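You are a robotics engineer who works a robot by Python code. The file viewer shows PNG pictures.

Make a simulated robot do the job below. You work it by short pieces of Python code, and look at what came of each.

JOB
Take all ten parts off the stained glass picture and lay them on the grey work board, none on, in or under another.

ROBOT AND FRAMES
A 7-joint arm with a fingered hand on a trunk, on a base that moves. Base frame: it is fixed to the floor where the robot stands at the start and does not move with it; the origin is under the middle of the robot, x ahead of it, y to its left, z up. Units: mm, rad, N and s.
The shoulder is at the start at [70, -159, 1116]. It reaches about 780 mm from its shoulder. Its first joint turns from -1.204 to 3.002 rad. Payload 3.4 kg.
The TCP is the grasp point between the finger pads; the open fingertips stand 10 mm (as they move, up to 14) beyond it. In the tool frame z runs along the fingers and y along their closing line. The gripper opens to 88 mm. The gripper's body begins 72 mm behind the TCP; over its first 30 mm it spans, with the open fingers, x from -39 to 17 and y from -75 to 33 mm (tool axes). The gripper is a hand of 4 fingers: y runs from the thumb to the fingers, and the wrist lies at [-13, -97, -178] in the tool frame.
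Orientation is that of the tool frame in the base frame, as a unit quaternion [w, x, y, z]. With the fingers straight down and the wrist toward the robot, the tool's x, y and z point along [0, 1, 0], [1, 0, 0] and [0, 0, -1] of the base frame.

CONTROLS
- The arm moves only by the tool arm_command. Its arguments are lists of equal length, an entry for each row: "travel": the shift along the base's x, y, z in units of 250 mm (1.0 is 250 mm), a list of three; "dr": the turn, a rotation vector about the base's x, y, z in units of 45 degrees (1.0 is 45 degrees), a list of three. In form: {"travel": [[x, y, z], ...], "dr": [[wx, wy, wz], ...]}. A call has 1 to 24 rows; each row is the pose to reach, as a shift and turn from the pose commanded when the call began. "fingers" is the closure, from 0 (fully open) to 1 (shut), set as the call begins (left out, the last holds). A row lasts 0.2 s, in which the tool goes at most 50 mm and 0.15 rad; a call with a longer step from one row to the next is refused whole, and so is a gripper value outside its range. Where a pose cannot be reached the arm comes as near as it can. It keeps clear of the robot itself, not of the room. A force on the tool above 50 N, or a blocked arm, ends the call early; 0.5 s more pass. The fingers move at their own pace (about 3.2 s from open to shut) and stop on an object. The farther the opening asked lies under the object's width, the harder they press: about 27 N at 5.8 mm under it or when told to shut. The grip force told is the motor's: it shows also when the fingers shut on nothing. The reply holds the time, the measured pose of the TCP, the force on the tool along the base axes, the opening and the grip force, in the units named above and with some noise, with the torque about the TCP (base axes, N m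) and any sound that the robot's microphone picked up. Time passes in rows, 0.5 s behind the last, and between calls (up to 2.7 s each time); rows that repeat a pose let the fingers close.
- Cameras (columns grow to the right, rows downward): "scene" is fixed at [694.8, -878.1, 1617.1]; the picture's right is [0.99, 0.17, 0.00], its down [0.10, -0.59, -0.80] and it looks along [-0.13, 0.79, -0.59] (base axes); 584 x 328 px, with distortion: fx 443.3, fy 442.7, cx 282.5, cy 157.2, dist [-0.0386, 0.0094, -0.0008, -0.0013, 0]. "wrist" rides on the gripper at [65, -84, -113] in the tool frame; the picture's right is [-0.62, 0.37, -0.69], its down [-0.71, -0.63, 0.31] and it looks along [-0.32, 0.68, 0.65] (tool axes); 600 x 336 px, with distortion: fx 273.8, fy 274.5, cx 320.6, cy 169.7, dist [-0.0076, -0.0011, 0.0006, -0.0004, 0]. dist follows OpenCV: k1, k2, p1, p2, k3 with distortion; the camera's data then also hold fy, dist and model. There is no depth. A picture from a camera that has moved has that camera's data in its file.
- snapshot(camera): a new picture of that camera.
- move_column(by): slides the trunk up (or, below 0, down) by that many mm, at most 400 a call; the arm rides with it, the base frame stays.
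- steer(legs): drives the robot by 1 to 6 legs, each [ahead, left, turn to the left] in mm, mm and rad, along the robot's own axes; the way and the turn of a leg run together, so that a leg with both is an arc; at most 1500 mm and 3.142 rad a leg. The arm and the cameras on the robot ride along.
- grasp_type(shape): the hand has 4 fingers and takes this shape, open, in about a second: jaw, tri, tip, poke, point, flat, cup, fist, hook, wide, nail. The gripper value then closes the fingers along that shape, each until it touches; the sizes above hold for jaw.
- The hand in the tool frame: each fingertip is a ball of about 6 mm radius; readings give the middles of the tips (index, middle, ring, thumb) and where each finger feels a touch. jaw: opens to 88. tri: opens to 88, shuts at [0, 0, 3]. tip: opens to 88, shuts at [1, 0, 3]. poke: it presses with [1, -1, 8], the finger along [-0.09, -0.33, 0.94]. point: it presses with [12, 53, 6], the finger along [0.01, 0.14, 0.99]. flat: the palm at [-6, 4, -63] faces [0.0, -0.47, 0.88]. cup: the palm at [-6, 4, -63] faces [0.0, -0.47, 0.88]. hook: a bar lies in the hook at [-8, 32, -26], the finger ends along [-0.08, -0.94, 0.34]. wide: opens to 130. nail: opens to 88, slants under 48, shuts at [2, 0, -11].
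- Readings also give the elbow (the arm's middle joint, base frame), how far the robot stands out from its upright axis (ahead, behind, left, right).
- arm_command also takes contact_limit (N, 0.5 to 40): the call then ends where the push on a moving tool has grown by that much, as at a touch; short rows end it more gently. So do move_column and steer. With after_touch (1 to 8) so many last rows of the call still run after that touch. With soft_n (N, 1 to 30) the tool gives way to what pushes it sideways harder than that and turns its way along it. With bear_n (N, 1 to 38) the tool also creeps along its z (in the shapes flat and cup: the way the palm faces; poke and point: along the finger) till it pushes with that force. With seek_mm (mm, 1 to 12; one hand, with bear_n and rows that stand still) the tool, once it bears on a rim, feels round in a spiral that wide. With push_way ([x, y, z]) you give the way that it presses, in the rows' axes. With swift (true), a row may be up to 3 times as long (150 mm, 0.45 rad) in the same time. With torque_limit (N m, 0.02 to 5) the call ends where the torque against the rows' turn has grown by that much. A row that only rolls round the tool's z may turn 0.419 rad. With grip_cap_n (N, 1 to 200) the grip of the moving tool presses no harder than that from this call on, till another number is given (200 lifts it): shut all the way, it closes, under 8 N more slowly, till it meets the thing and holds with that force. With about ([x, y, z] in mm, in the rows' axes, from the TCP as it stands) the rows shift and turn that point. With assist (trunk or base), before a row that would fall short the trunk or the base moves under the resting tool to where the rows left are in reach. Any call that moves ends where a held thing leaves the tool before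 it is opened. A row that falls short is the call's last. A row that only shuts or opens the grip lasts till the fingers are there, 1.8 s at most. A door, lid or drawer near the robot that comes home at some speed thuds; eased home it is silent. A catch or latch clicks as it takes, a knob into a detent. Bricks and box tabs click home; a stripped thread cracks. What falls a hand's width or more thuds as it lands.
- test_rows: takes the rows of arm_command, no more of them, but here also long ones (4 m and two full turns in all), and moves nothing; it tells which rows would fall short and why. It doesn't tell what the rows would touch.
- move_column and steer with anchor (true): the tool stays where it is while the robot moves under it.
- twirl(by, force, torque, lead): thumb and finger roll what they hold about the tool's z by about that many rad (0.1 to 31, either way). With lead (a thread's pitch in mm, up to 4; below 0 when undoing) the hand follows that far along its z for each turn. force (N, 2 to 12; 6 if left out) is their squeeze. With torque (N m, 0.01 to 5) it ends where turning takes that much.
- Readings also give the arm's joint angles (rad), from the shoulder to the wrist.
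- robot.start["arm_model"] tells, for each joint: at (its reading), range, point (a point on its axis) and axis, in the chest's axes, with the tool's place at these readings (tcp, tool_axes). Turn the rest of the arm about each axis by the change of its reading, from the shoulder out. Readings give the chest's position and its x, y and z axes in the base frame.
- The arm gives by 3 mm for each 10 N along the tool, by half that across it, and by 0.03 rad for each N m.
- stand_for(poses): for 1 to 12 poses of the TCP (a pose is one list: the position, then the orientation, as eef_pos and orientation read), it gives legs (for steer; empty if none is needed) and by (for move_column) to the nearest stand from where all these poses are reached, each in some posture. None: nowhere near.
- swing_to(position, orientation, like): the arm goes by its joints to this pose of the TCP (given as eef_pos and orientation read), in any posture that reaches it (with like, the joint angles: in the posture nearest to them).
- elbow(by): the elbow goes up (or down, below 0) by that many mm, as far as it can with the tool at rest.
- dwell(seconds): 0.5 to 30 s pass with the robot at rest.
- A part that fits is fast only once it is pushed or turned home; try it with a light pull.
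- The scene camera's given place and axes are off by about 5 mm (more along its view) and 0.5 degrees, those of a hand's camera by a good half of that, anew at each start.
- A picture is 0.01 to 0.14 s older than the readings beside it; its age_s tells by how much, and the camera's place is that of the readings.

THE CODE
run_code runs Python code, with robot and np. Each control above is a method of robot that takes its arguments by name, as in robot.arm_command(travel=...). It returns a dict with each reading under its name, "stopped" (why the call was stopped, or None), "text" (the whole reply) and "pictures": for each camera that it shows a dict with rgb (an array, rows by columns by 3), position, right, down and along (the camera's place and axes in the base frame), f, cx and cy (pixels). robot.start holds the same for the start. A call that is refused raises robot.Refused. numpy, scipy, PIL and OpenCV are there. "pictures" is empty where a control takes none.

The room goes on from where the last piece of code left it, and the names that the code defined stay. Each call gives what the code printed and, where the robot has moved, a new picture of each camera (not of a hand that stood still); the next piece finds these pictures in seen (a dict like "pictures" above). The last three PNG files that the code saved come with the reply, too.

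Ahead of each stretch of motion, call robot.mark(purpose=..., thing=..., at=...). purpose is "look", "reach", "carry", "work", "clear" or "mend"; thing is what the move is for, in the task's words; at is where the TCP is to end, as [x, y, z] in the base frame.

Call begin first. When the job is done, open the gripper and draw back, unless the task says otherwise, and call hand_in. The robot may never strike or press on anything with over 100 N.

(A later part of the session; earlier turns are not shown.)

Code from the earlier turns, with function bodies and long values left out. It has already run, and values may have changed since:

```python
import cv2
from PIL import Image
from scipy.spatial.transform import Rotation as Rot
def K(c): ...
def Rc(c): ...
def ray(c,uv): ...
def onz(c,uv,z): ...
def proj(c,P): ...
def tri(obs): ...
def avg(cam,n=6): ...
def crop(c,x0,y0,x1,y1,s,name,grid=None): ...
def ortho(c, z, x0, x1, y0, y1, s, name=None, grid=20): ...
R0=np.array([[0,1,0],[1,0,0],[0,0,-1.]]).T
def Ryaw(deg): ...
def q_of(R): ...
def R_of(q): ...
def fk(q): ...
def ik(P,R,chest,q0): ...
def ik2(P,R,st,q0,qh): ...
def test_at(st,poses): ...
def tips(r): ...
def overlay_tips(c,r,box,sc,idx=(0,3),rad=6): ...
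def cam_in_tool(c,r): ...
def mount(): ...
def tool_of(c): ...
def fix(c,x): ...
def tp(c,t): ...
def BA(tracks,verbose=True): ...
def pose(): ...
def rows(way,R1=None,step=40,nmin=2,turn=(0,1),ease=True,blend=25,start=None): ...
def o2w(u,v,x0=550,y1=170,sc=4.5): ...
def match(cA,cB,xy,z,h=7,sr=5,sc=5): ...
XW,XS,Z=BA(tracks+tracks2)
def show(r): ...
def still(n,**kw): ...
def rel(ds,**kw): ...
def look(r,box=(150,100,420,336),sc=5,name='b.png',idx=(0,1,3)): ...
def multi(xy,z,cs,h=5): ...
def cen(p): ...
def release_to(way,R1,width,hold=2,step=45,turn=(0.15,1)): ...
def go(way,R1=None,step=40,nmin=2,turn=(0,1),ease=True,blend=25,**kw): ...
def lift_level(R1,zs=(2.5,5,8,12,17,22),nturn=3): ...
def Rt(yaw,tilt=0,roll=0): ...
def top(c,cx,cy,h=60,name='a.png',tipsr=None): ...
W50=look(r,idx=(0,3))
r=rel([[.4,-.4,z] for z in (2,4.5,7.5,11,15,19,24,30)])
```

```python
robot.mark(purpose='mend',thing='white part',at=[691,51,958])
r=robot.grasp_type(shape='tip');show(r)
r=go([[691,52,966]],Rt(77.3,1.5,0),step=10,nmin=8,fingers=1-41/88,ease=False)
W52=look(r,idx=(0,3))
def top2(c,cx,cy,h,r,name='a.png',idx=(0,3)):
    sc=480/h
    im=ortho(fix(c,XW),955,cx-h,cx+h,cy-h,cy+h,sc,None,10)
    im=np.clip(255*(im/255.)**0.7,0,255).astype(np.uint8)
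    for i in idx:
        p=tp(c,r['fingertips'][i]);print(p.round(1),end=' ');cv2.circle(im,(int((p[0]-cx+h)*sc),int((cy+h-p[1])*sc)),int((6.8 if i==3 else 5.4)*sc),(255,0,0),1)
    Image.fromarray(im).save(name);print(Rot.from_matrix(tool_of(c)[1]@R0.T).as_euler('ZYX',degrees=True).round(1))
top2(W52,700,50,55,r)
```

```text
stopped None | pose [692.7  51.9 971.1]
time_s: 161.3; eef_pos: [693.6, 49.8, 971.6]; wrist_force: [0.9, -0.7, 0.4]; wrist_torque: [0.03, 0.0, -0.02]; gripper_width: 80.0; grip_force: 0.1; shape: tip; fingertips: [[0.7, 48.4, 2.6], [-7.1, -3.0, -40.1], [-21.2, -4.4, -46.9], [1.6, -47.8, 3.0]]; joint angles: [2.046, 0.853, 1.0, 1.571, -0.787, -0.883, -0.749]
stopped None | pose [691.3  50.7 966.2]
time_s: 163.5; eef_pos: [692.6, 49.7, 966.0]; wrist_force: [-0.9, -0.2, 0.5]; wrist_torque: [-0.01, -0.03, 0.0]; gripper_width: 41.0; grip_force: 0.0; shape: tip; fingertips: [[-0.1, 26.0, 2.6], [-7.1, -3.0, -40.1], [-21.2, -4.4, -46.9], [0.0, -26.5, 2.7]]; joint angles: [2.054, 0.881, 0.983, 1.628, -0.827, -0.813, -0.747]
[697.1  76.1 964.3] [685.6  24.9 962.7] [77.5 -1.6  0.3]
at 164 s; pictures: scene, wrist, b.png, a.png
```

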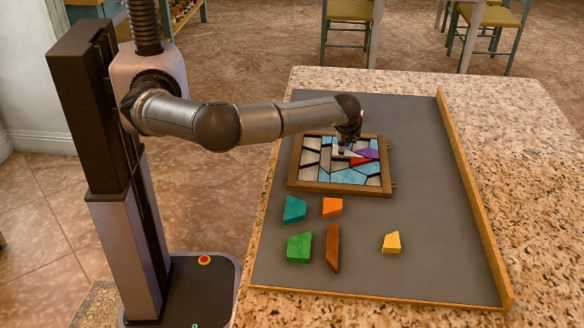

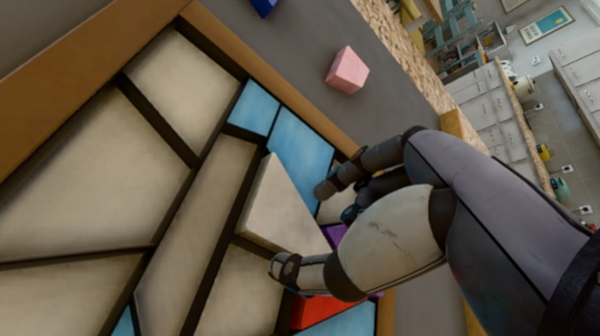

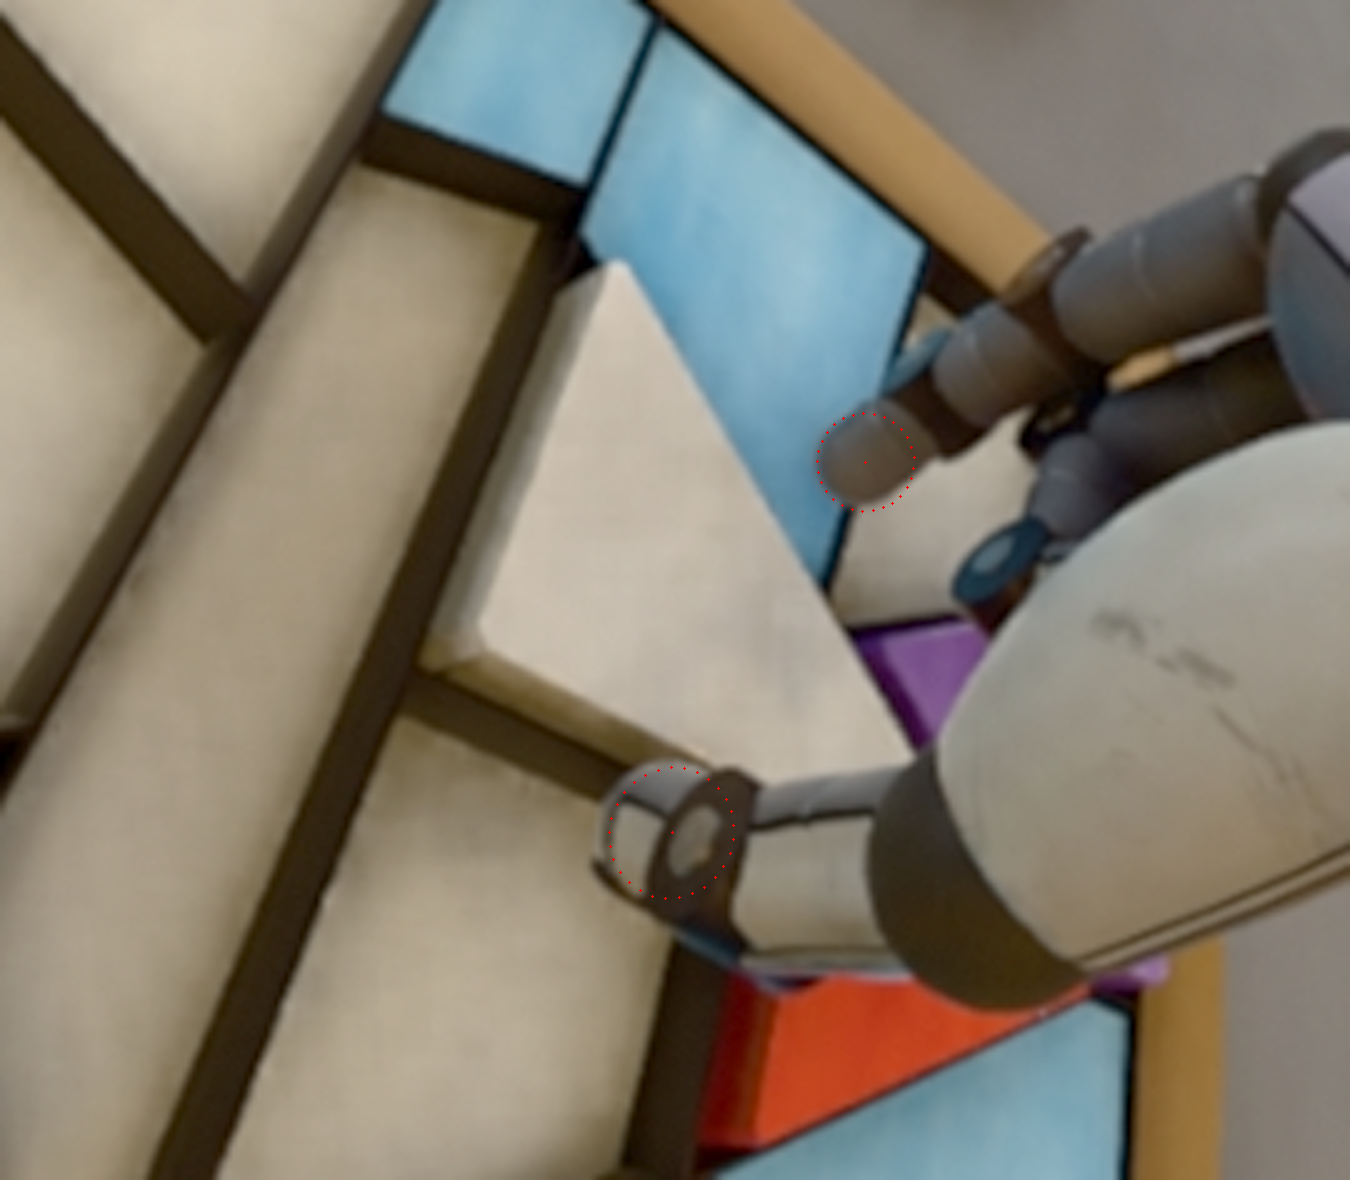

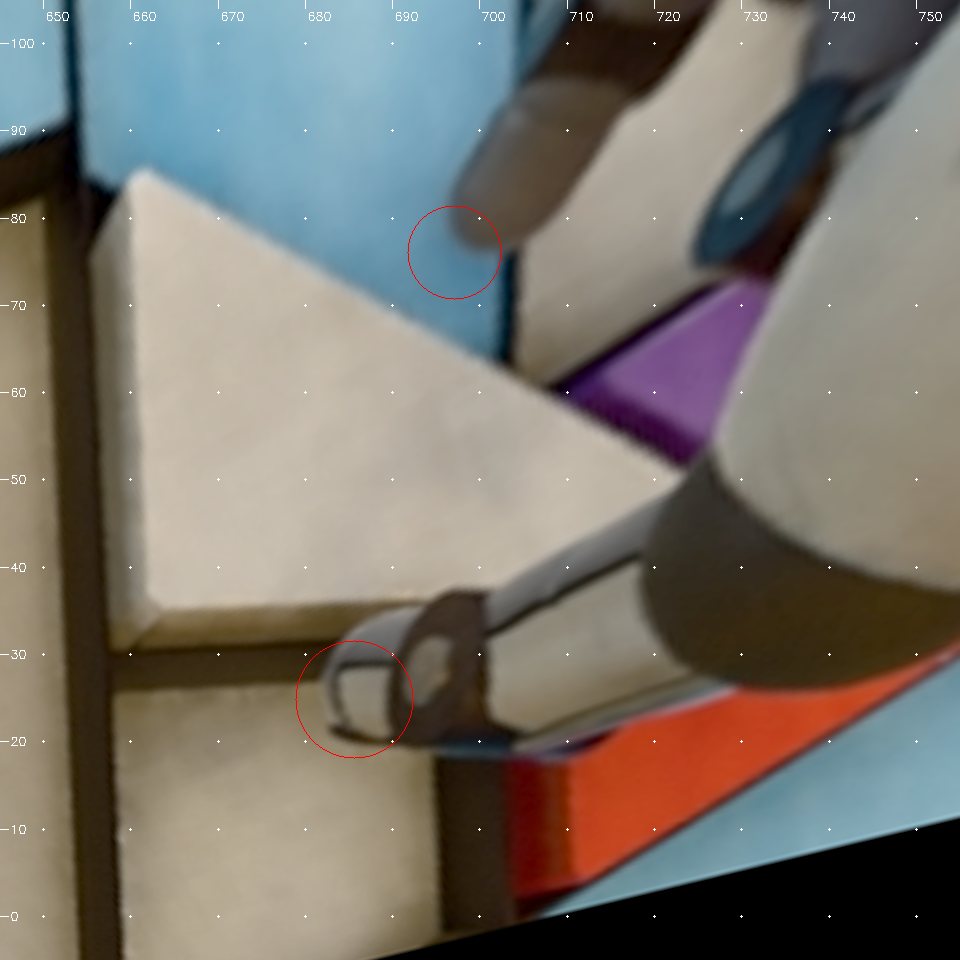

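```python
r=rel([[-.2,.4,-3],[-.4,.7,-6]]+[[-.4,.7,-8]]*4,bear_n=5)
r=still(4,fingers=1-21/88,bear_n=5,grip_cap_n=8)
W53=look(r,idx=(0,3))
top2(W53,700,50,55,r)
```

```text
stopped None | pose [691.2  52.1 956.4]
time_s: 165.1; eef_pos: [692.0, 50.9, 957.2]; wrist_force: [0.9, 1.0, 5.7]; mean force: [0.33, -0.67, 6.41]; wrist_torque: [0.13, -0.01, 0.01]; gripper_width: 40.9; grip_force: 0.1; shape: tip; fingertips: [[-0.1, 26.0, 2.6], [-7.1, -3.0, -40.1], [-21.2, -4.4, -46.9], [0.0, -26.5, 2.7]]; touch: [[2.0, 29.0, 9.6], -, -, -]; joint angles: [2.04, 0.885, 0.972, 1.642, -0.838, -0.777, -0.754]
stopped None | pose [692.   53.3 956.8]
time_s: 166.9; eef_pos: [692.9, 51.0, 957.3]; wrist_force: [0.6, -1.1, 6.3]; mean force: [0.3, -0.21, 5.1]; wrist_torque: [0.06, 0.0, -0.05]; gripper_width: 27.7; grip_force: 7.5; shape: tip; fingertips: [[0.3, 17.8, 3.0], [-6.7, -3.5, -48.6], [-20.9, -5.0, -52.6], [0.4, -22.0, 2.5]]; touch: [[2.3, 16.1, 5.6], -, -, [1.6, -17.9, 3.9]]; joint angles: [2.042, 0.881, 0.972, 1.639, -0.838, -0.778, -0.75]
[695.7  70.8 954.3] [686.9  31.9 953.7] [77.4 -1.6 -0.3]
at 167 s; pictures: scene, wrist, b.png, a.png
```

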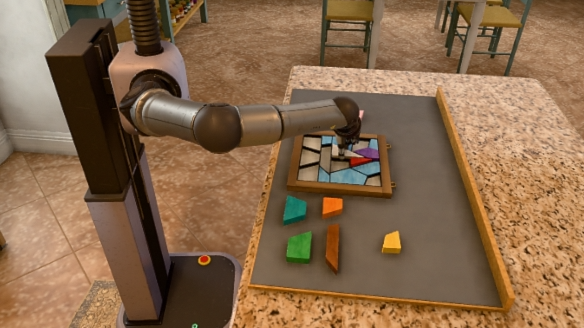

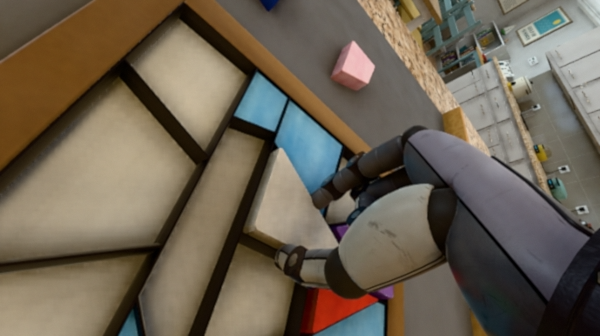

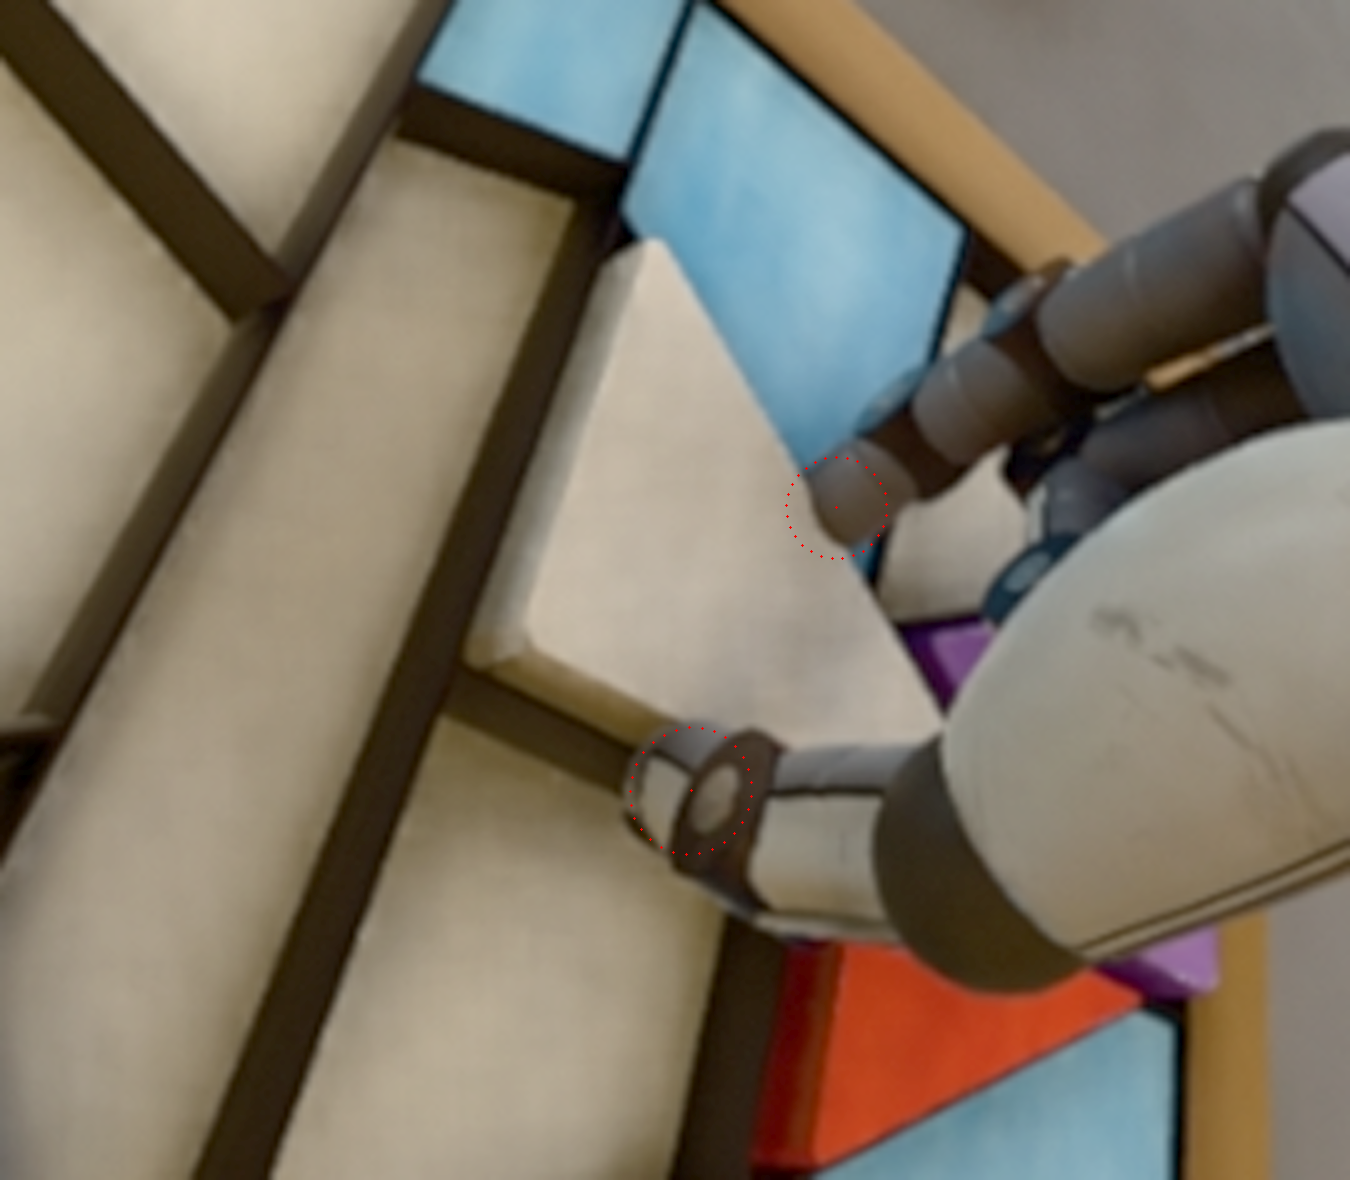

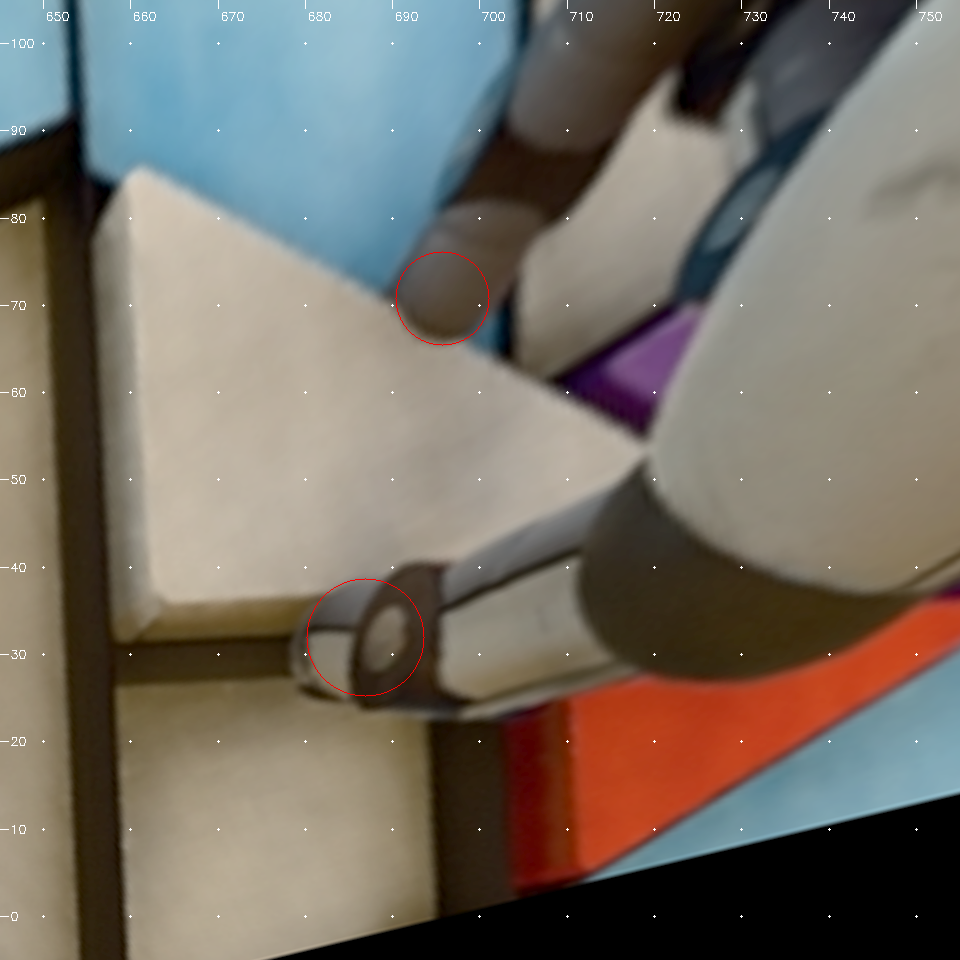

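```python
robot.mark(purpose='carry',thing='white part',at=[775,-145,950])
r=rel([[0,0,z] for z in (2,4.5,7.5,11,15,19,24,30)])
W54=look(r,idx=(0,3))
```

```text
stopped None | pose [689.9  52.3 983.2]
time_s: 169.0; eef_pos: [692.0, 51.1, 984.5]; wrist_force: [0.0, 0.3, -1.1]; wrist_torque: [-0.02, -0.01, -0.01]; gripper_width: 26.8; grip_force: 8.4; shape: tip; fingertips: [[0.3, 17.8, 3.0], [-7.7, -1.8, -49.0], [-20.7, -3.3, -54.4], [0.0, -20.9, 2.2]]; touch: [[1.6, 13.8, 3.2], -, -, [1.1, -17.3, 1.8]]; joint angles: [2.101, 0.878, 0.977, 1.634, -0.819, -0.836, -0.728]
at 169 s; pictures: scene, wrist, b.png
```

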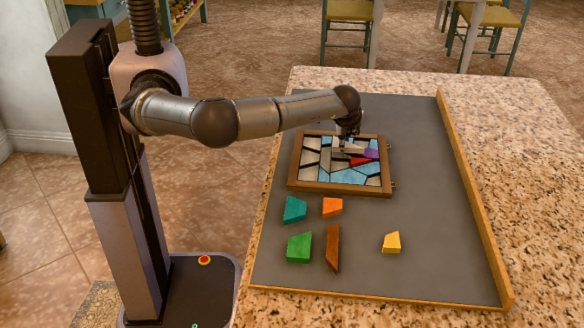

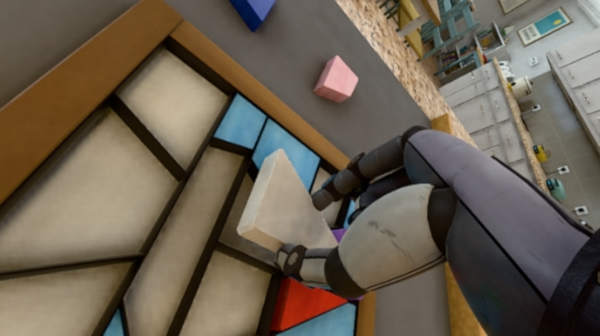

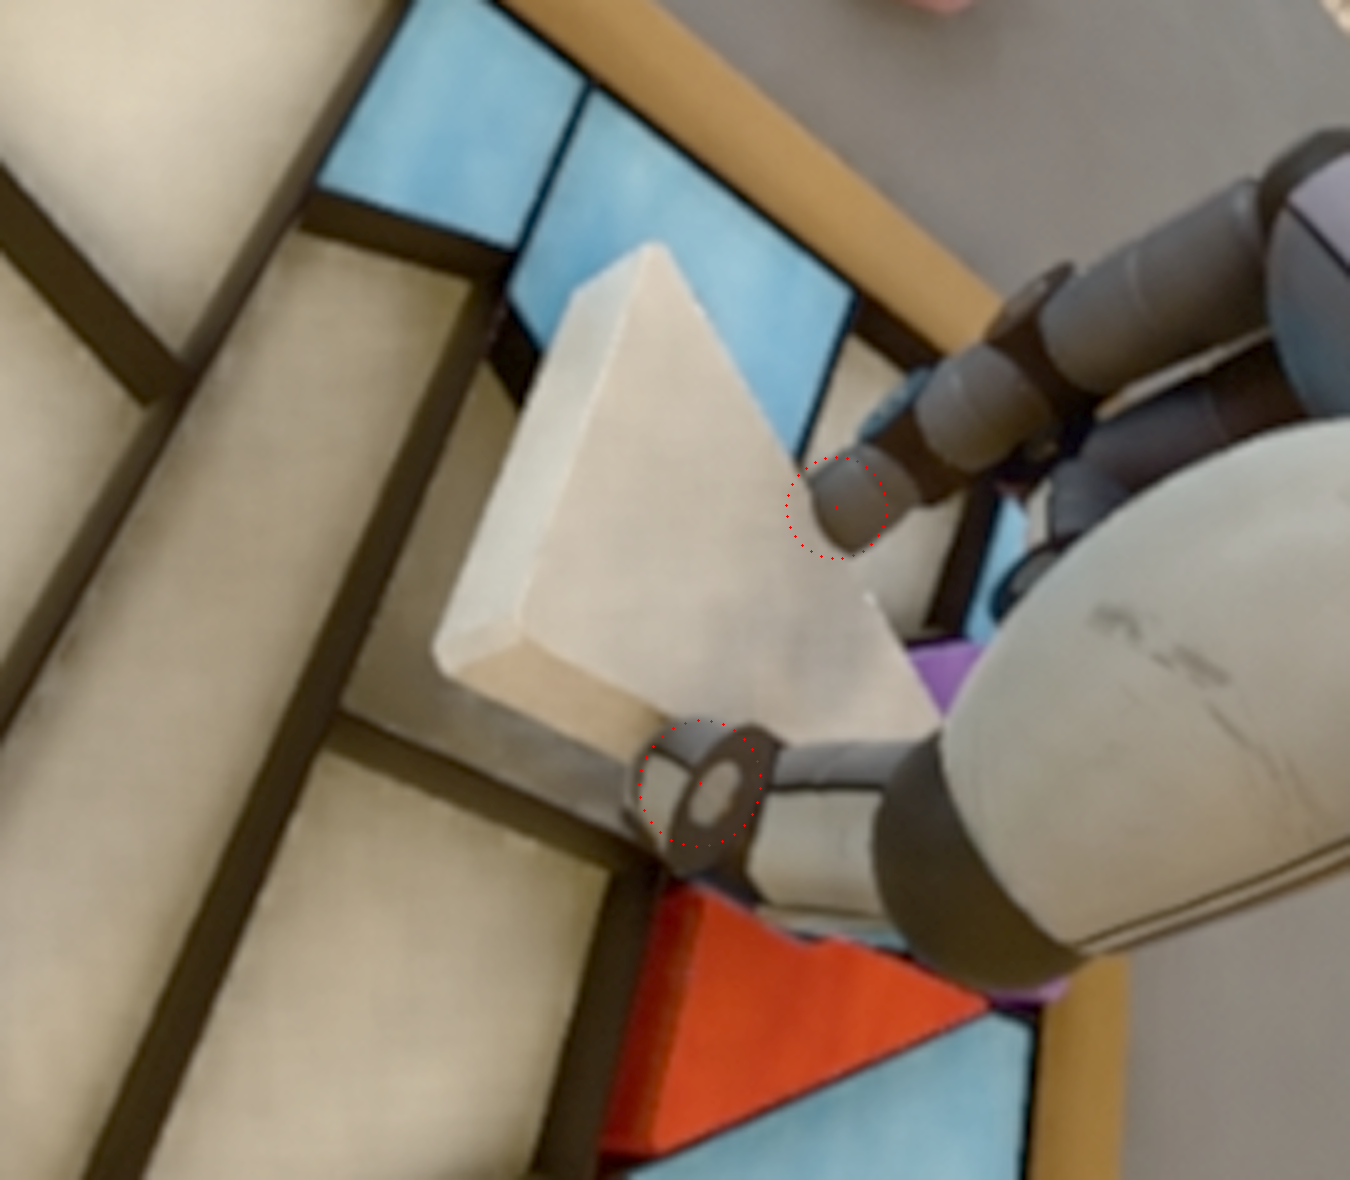

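```python
robot.mark(purpose='carry',thing='white part',at=[770,-145,949])
r=go([[764,-130,984],[770,-145,958]],Rt(70,1.5,0),step=36,blend=20,turn=(0,.8))
assert r['stopped'] is None
r=rel([[0,0,-z] for z in (3,6,8,10,12,14)],contact_limit=2)
W55=look(r,idx=(0,3))
```

```text
stopped None | pose [ 772.7 -145.2  958.9]
time_s: 171.9; eef_pos: [773.5, -146.1, 960.6]; wrist_force: [0.5, -0.1, -0.6]; wrist_torque: [-0.02, -0.01, 0.01]; gripper_width: 27.1; grip_force: 8.2; shape: tip; fingertips: [[0.3, 17.8, 3.0], [-7.7, -1.8, -49.0], [-20.7, -3.3, -54.4], [0.0, -20.9, 2.2]]; touch: [[1.0, 14.4, 3.1], -, -, [1.2, -17.4, 1.8]]; joint angles: [1.923, 0.998, 1.016, 1.042, -0.651, -1.159, -1.222]
stopped stopped in row 6: the force on the tool changed by as much as was asked; the commanded pose now lies on the row's line, as far along as the tool got | pose [ 772.1 -144.8  948.5]
time_s: 173.8; eef_pos: [771.2, -146.3, 950.0]; wrist_force: [0.7, 1.2, 0.8]; wrist_torque: [0.03, -0.01, 0.0]; gripper_width: 27.4; grip_force: 7.6; shape: tip; fingertips: [[0.3, 17.8, 3.0], [-7.7, -1.8, -49.0], [-20.7, -3.3, -54.4], [-0.6, -21.0, 1.8]]; touch: [[1.3, 13.9, 2.2], -, -, [0.2, -16.9, 1.7]]; joint angles: [1.902, 1.002, 1.011, 1.047, -0.642, -1.138, -1.239]; stopped in row 6: the force on the tool changed by as much as was asked; the commanded pose now lies on the row's line, as far along as the tool got
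at 174 s; pictures: scene, wrist, b.png
```

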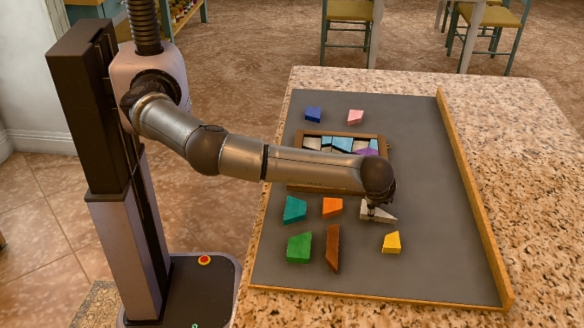

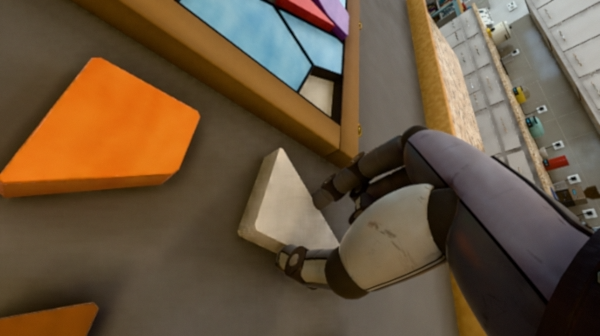

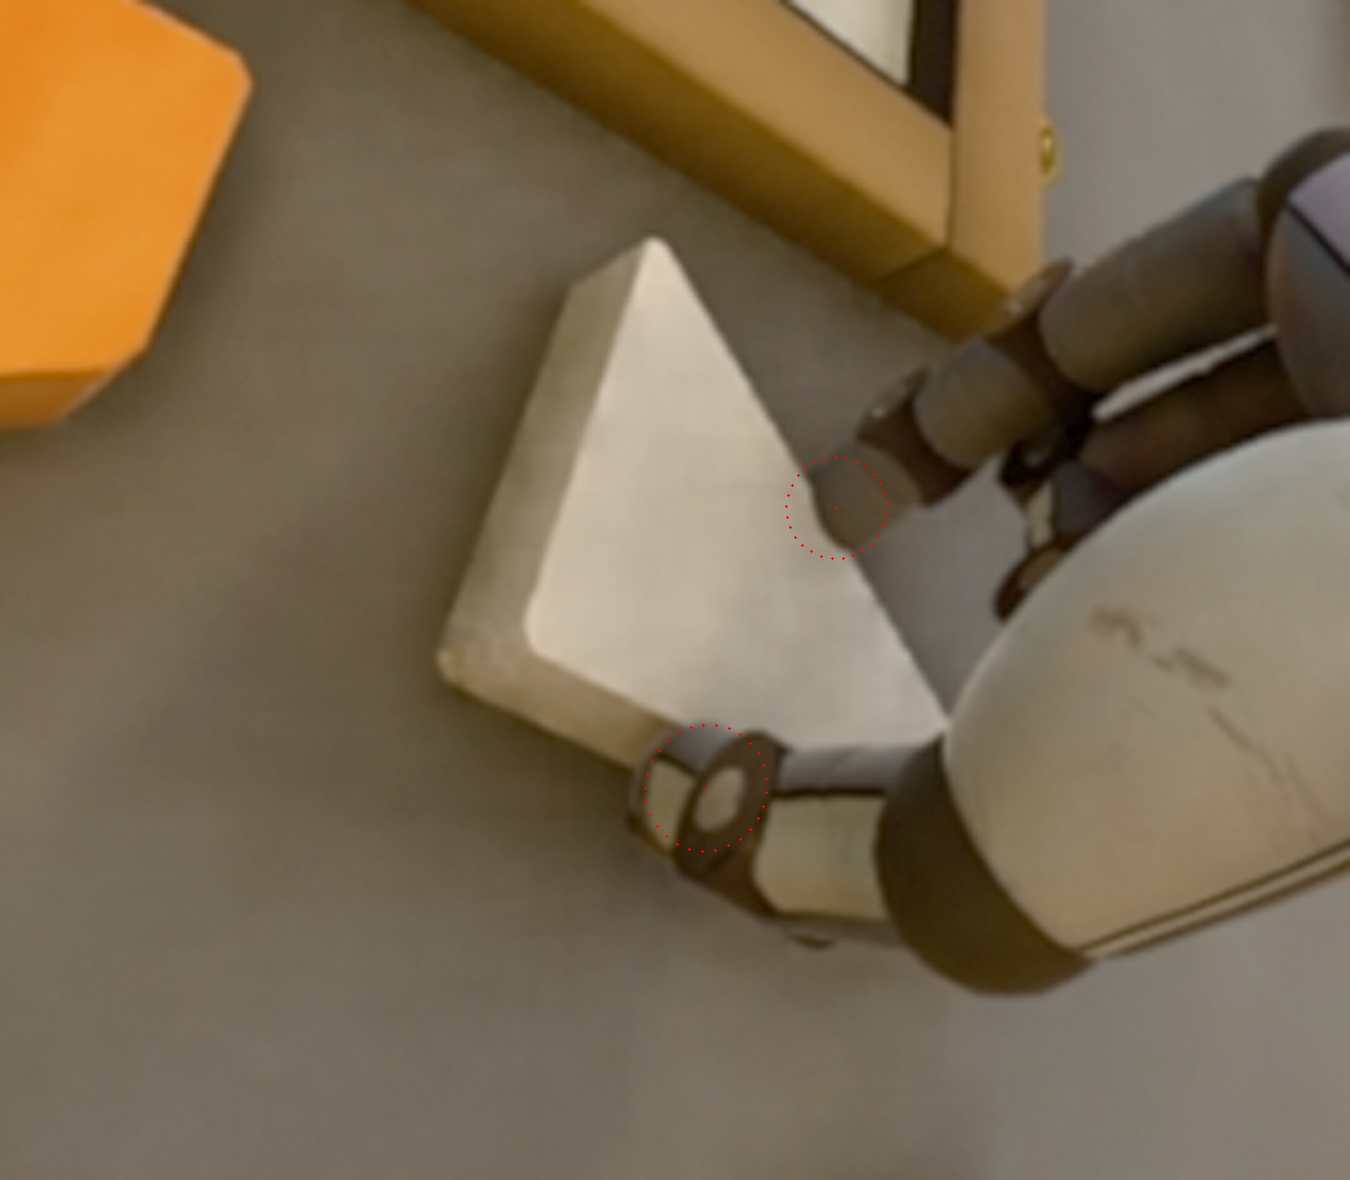

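```python
robot.mark(purpose='clear',thing='white part',at=[772,-145,963])
r=rel([[0,0,0],[0,0,0],[0,0,4],[0,0,14]],fingers=1-39/88)
robot.mark(purpose='reach',thing='red part',at=[730.5,23,957])
r=go([[768,-130,985],[733,10,985],[730.5,23.5,968]],Rt(107,-1.5,0),step=42,blend=22,fingers=1-28/88)
W56=look(r,idx=(0,3))
top2(W56,735,30,50,r)
```

```text
stopped None | pose [ 771.7 -143.8  962.1]
time_s: 175.8; eef_pos: [770.5, -147.1, 962.8]; wrist_force: [-0.1, 0.6, 0.0]; wrist_torque: [0.0, 0.01, -0.03]; gripper_width: 39.8; grip_force: 0.1; shape: tip; fingertips: [[-0.4, 25.1, 3.1], [-7.7, -2.7, -40.5], [-20.7, -5.4, -46.4], [-0.4, -25.9, 1.6]]; joint angles: [1.934, 1.0, 1.007, 1.047, -0.648, -1.161, -1.22]
stopped None | pose [728.8  22.1 968.1]
time_s: 177.6; eef_pos: [730.9, 21.9, 968.6]; wrist_force: [-0.7, 0.6, 0.1]; wrist_torque: [0.04, 0.0, 0.01]; gripper_width: 28.4; grip_force: 0.0; shape: tip; fingertips: [[-0.2, 20.0, 2.6], [-7.0, -4.0, -38.8], [-20.7, -5.4, -46.4], [0.1, -21.0, 3.6]]; joint angles: [1.874, 0.674, 1.105, 1.091, -0.613, -1.323, -1.447]
[723.2  41.2 965. ] [734.8   1.9 965. ] [106.8   1.4  -0.2]
at 178 s; pictures: scene, wrist, b.png, a.png
```

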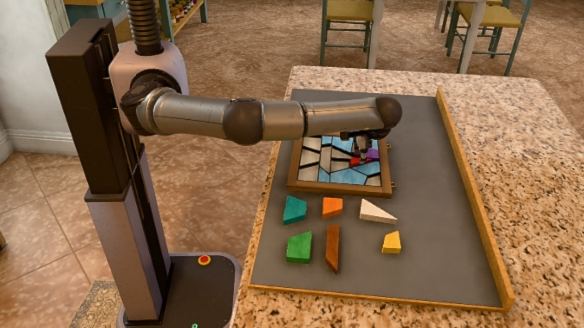

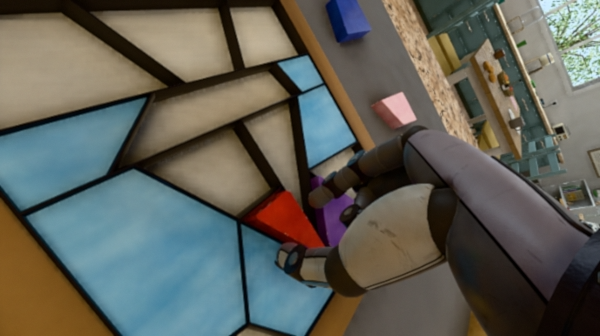

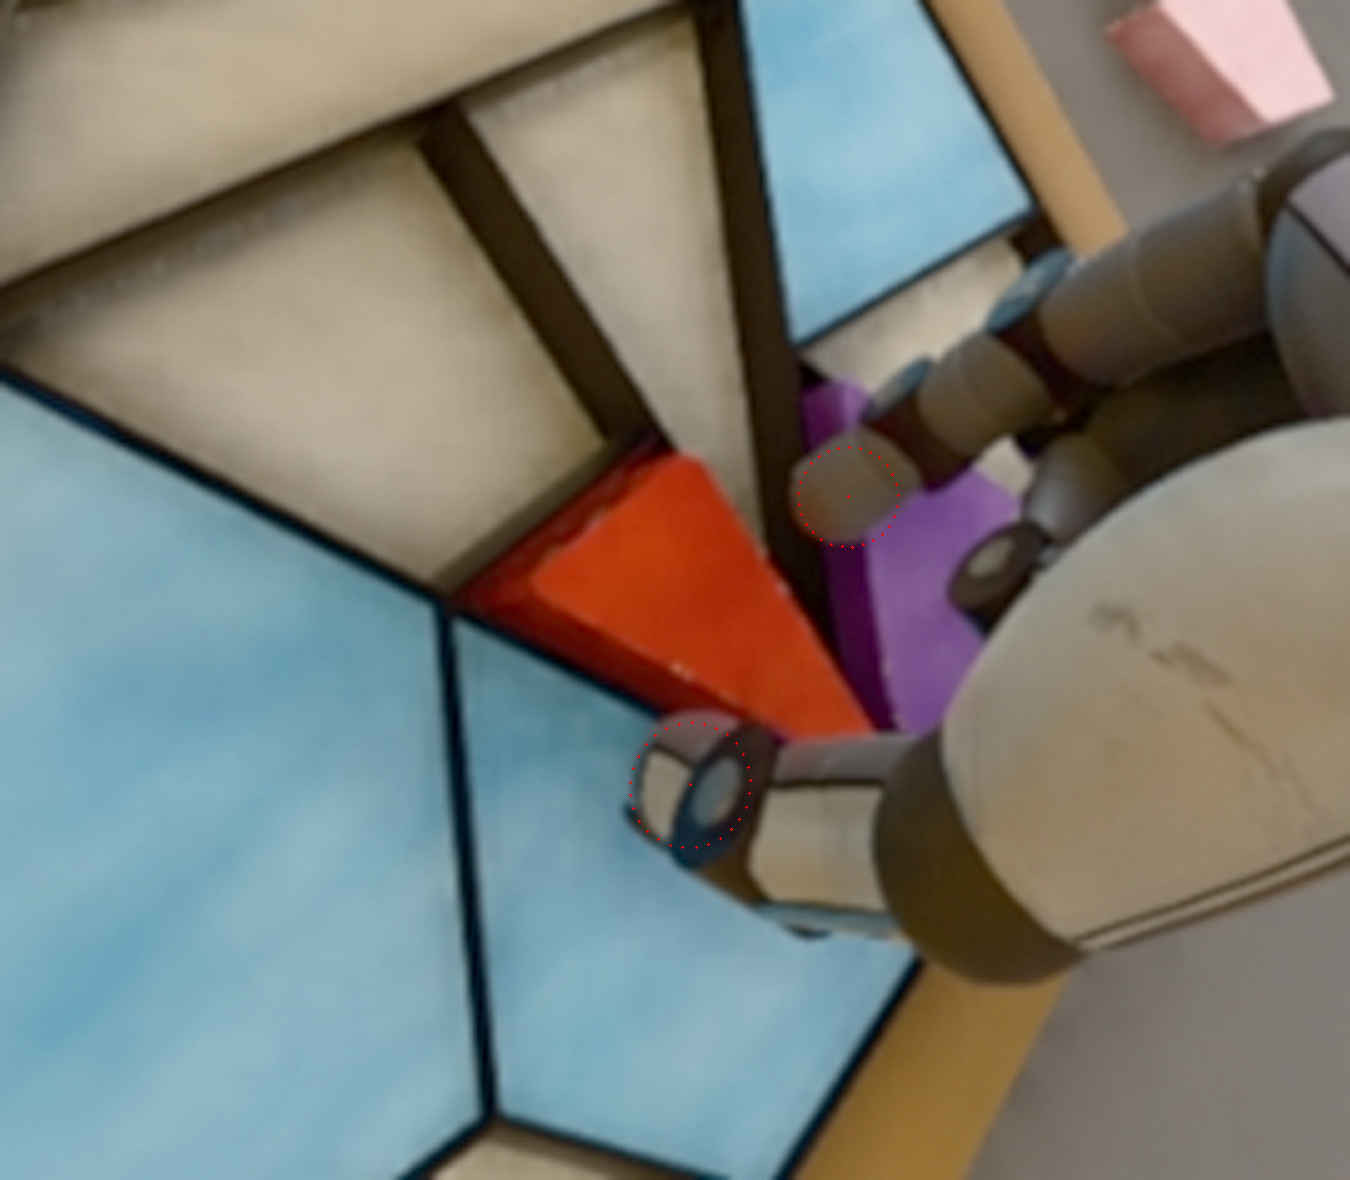

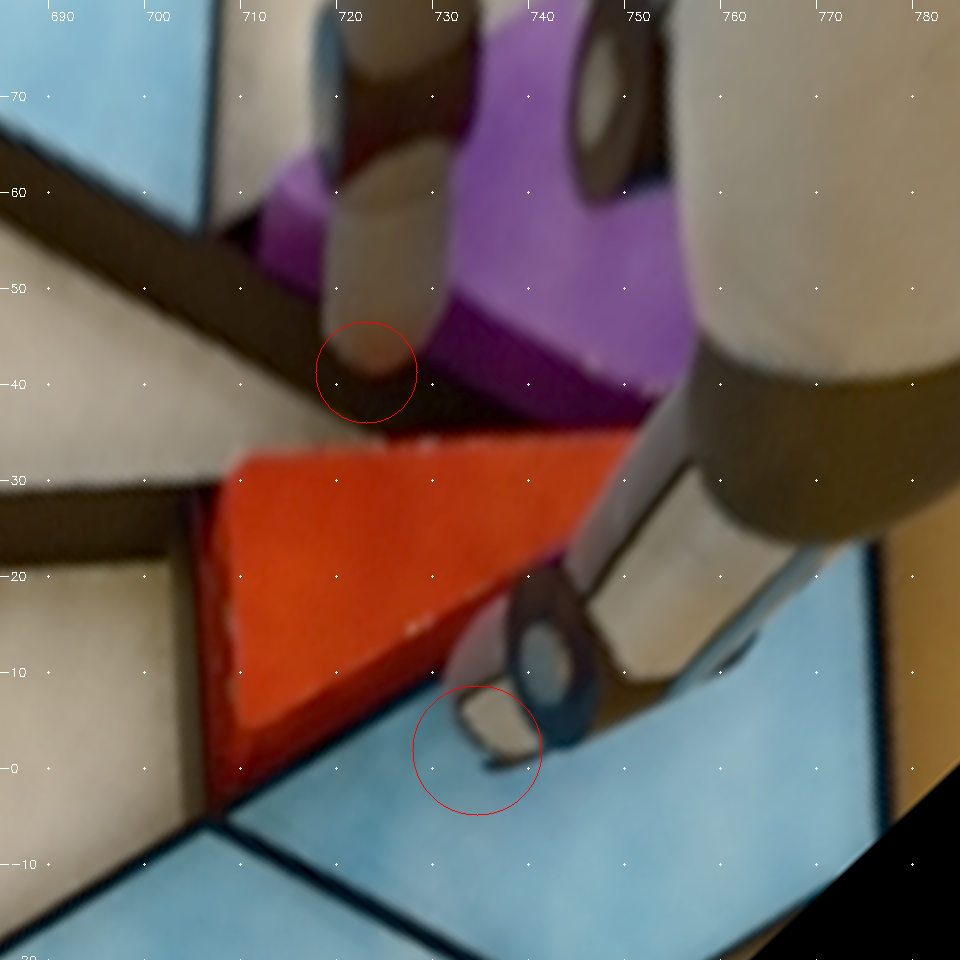

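```python
r=rel([[-.5,1,-3.5],[-.9,1.8,-7.5]]+[[-.9,1.8,-10]]*4,bear_n=5)
r=still(4,fingers=1-6/88,bear_n=5,grip_cap_n=7)
W57=look(r,idx=(0,3))
top2(W57,735,30,50,r)
```

```text
stopped None | pose [727.7  24.6 957.6]
time_s: 179.0; eef_pos: [729.9, 21.1, 956.6]; wrist_force: [0.0, -0.8, 6.4]; mean force: [0.22, -0.68, 7.83]; wrist_torque: [-0.16, 0.0, -0.01]; gripper_width: 28.7; grip_force: 0.1; shape: tip; fingertips: [[-0.2, 20.0, 2.6], [-7.0, -4.0, -38.8], [-20.7, -5.4, -46.4], [0.3, -20.9, 1.8]]; touch: [-, -, -, [2.9, -23.7, 10.3]]; joint angles: [1.859, 0.674, 1.094, 1.1, -0.614, -1.295, -1.456]
stopped None | pose [728.3  25.7 956. ]
time_s: 180.3; eef_pos: [730.2, 24.2, 958.1]; wrist_force: [-0.4, 0.8, 4.7]; mean force: [0.02, 0.22, 4.74]; wrist_torque: [0.01, 0.01, 0.02]; gripper_width: 19.4; grip_force: 7.2; shape: tip; fingertips: [[1.3, 13.4, 3.6], [-7.4, -3.5, -45.6], [-21.3, -6.5, -52.3], [0.4, -14.5, 2.4]]; touch: [[1.3, 10.7, 5.2], -, -, [2.2, -12.0, 4.2]]; joint angles: [1.857, 0.674, 1.096, 1.1, -0.611, -1.295, -1.457]
[723.2  38.1 952.1] [732.2  11.7 953.9] [106.9   1.3  -0.3]
at 180 s; pictures: scene, wrist, b.png, a.png
```

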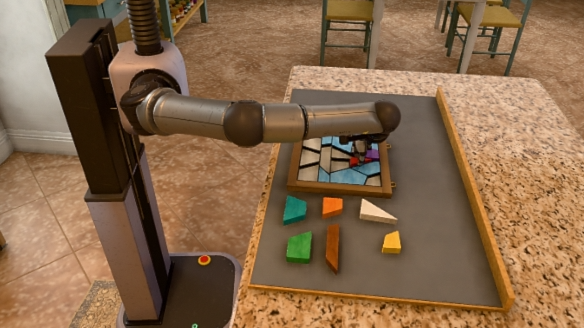

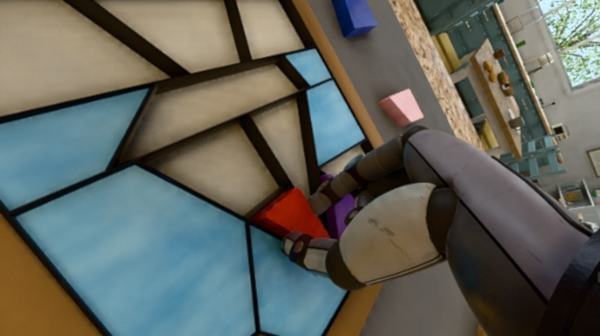

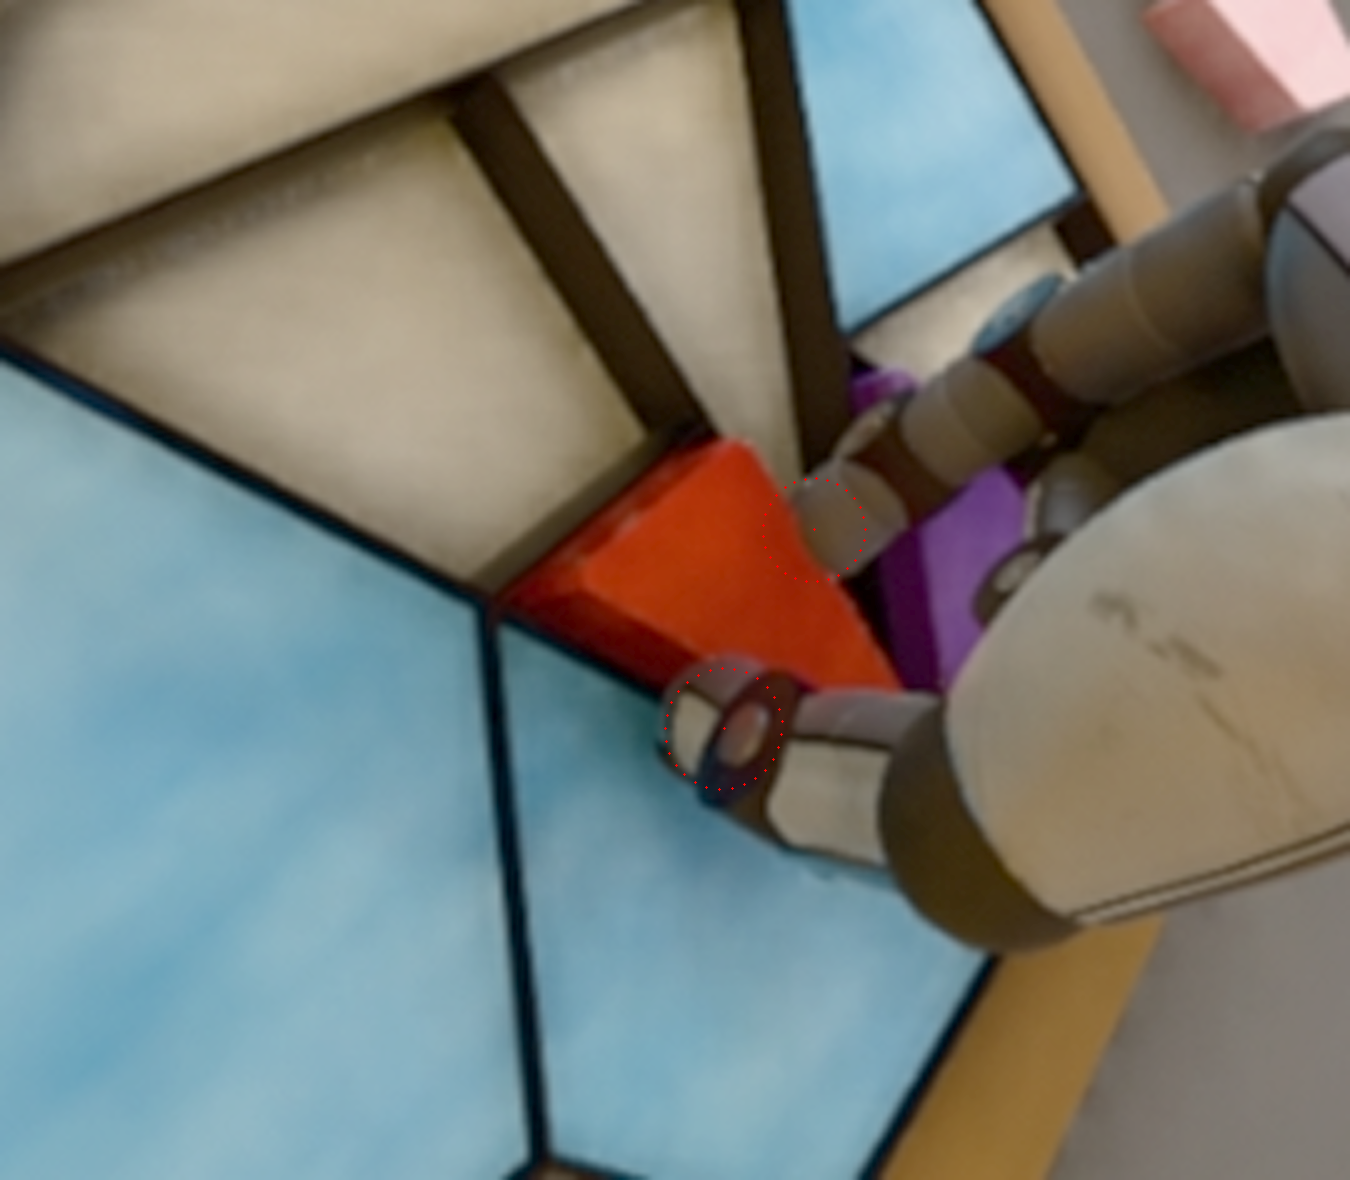

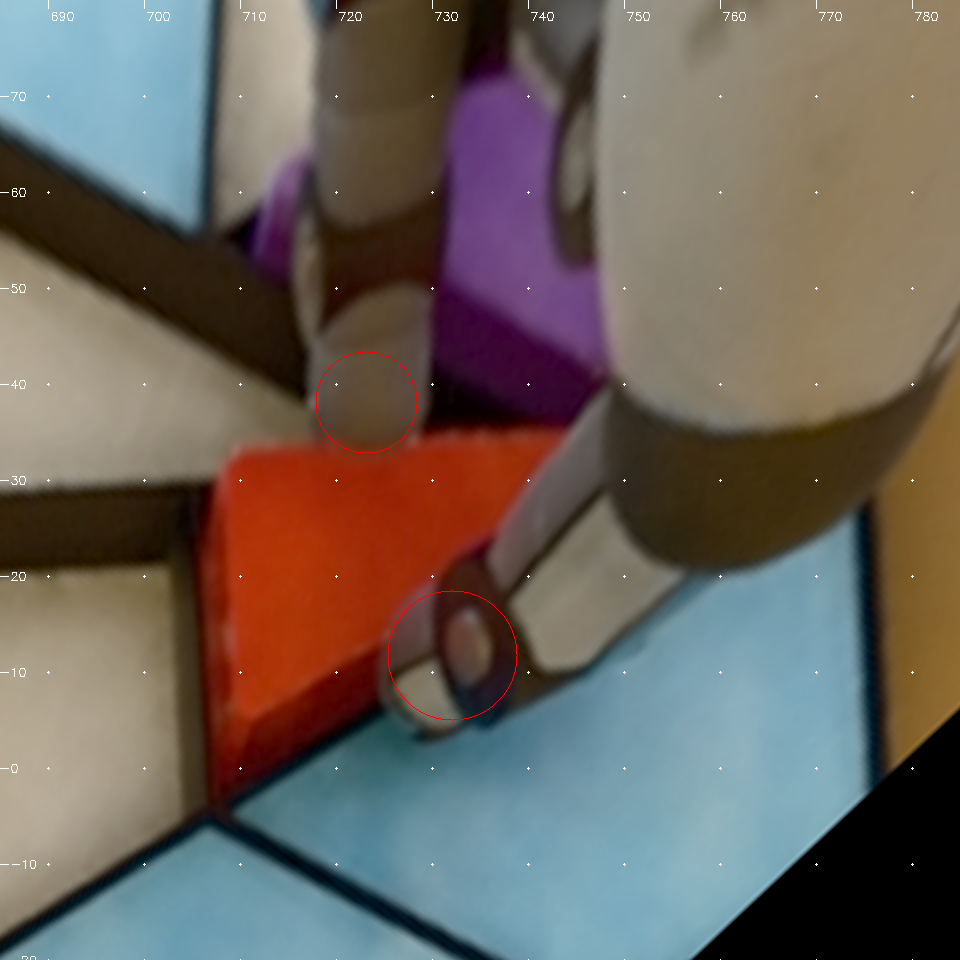

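```python
robot.mark(purpose='carry',thing='red part',at=[748,-235,949])
r=rel([[0,0,z] for z in (2,4.5,7.5,11,15,19,24,30)])
W58=look(r,idx=(0,3))
S9=avg('scene',3)
ortho(fix(S9,XS),946,520,1000,-380,-40,2.2,'a.png',20)
```

```text
stopped None | pose [728.3  25.9 983. ]
time_s: 182.4; eef_pos: [729.6, 22.2, 984.0]; wrist_force: [1.0, 0.5, -0.3]; wrist_torque: [-0.03, 0.01, 0.01]; gripper_width: 17.8; grip_force: 3.4; shape: tip; fingertips: [[0.0, 13.8, 3.3], [-7.0, -2.4, -45.9], [-20.8, -5.0, -52.2], [0.7, -15.8, 2.5]]; touch: [[1.1, 10.1, 3.1], -, -, [0.8, -10.8, 1.9]]; joint angles: [1.909, 0.67, 1.096, 1.094, -0.6, -1.34, -1.429]
at 182 s; pictures: scene, wrist, b.png, a.png
```

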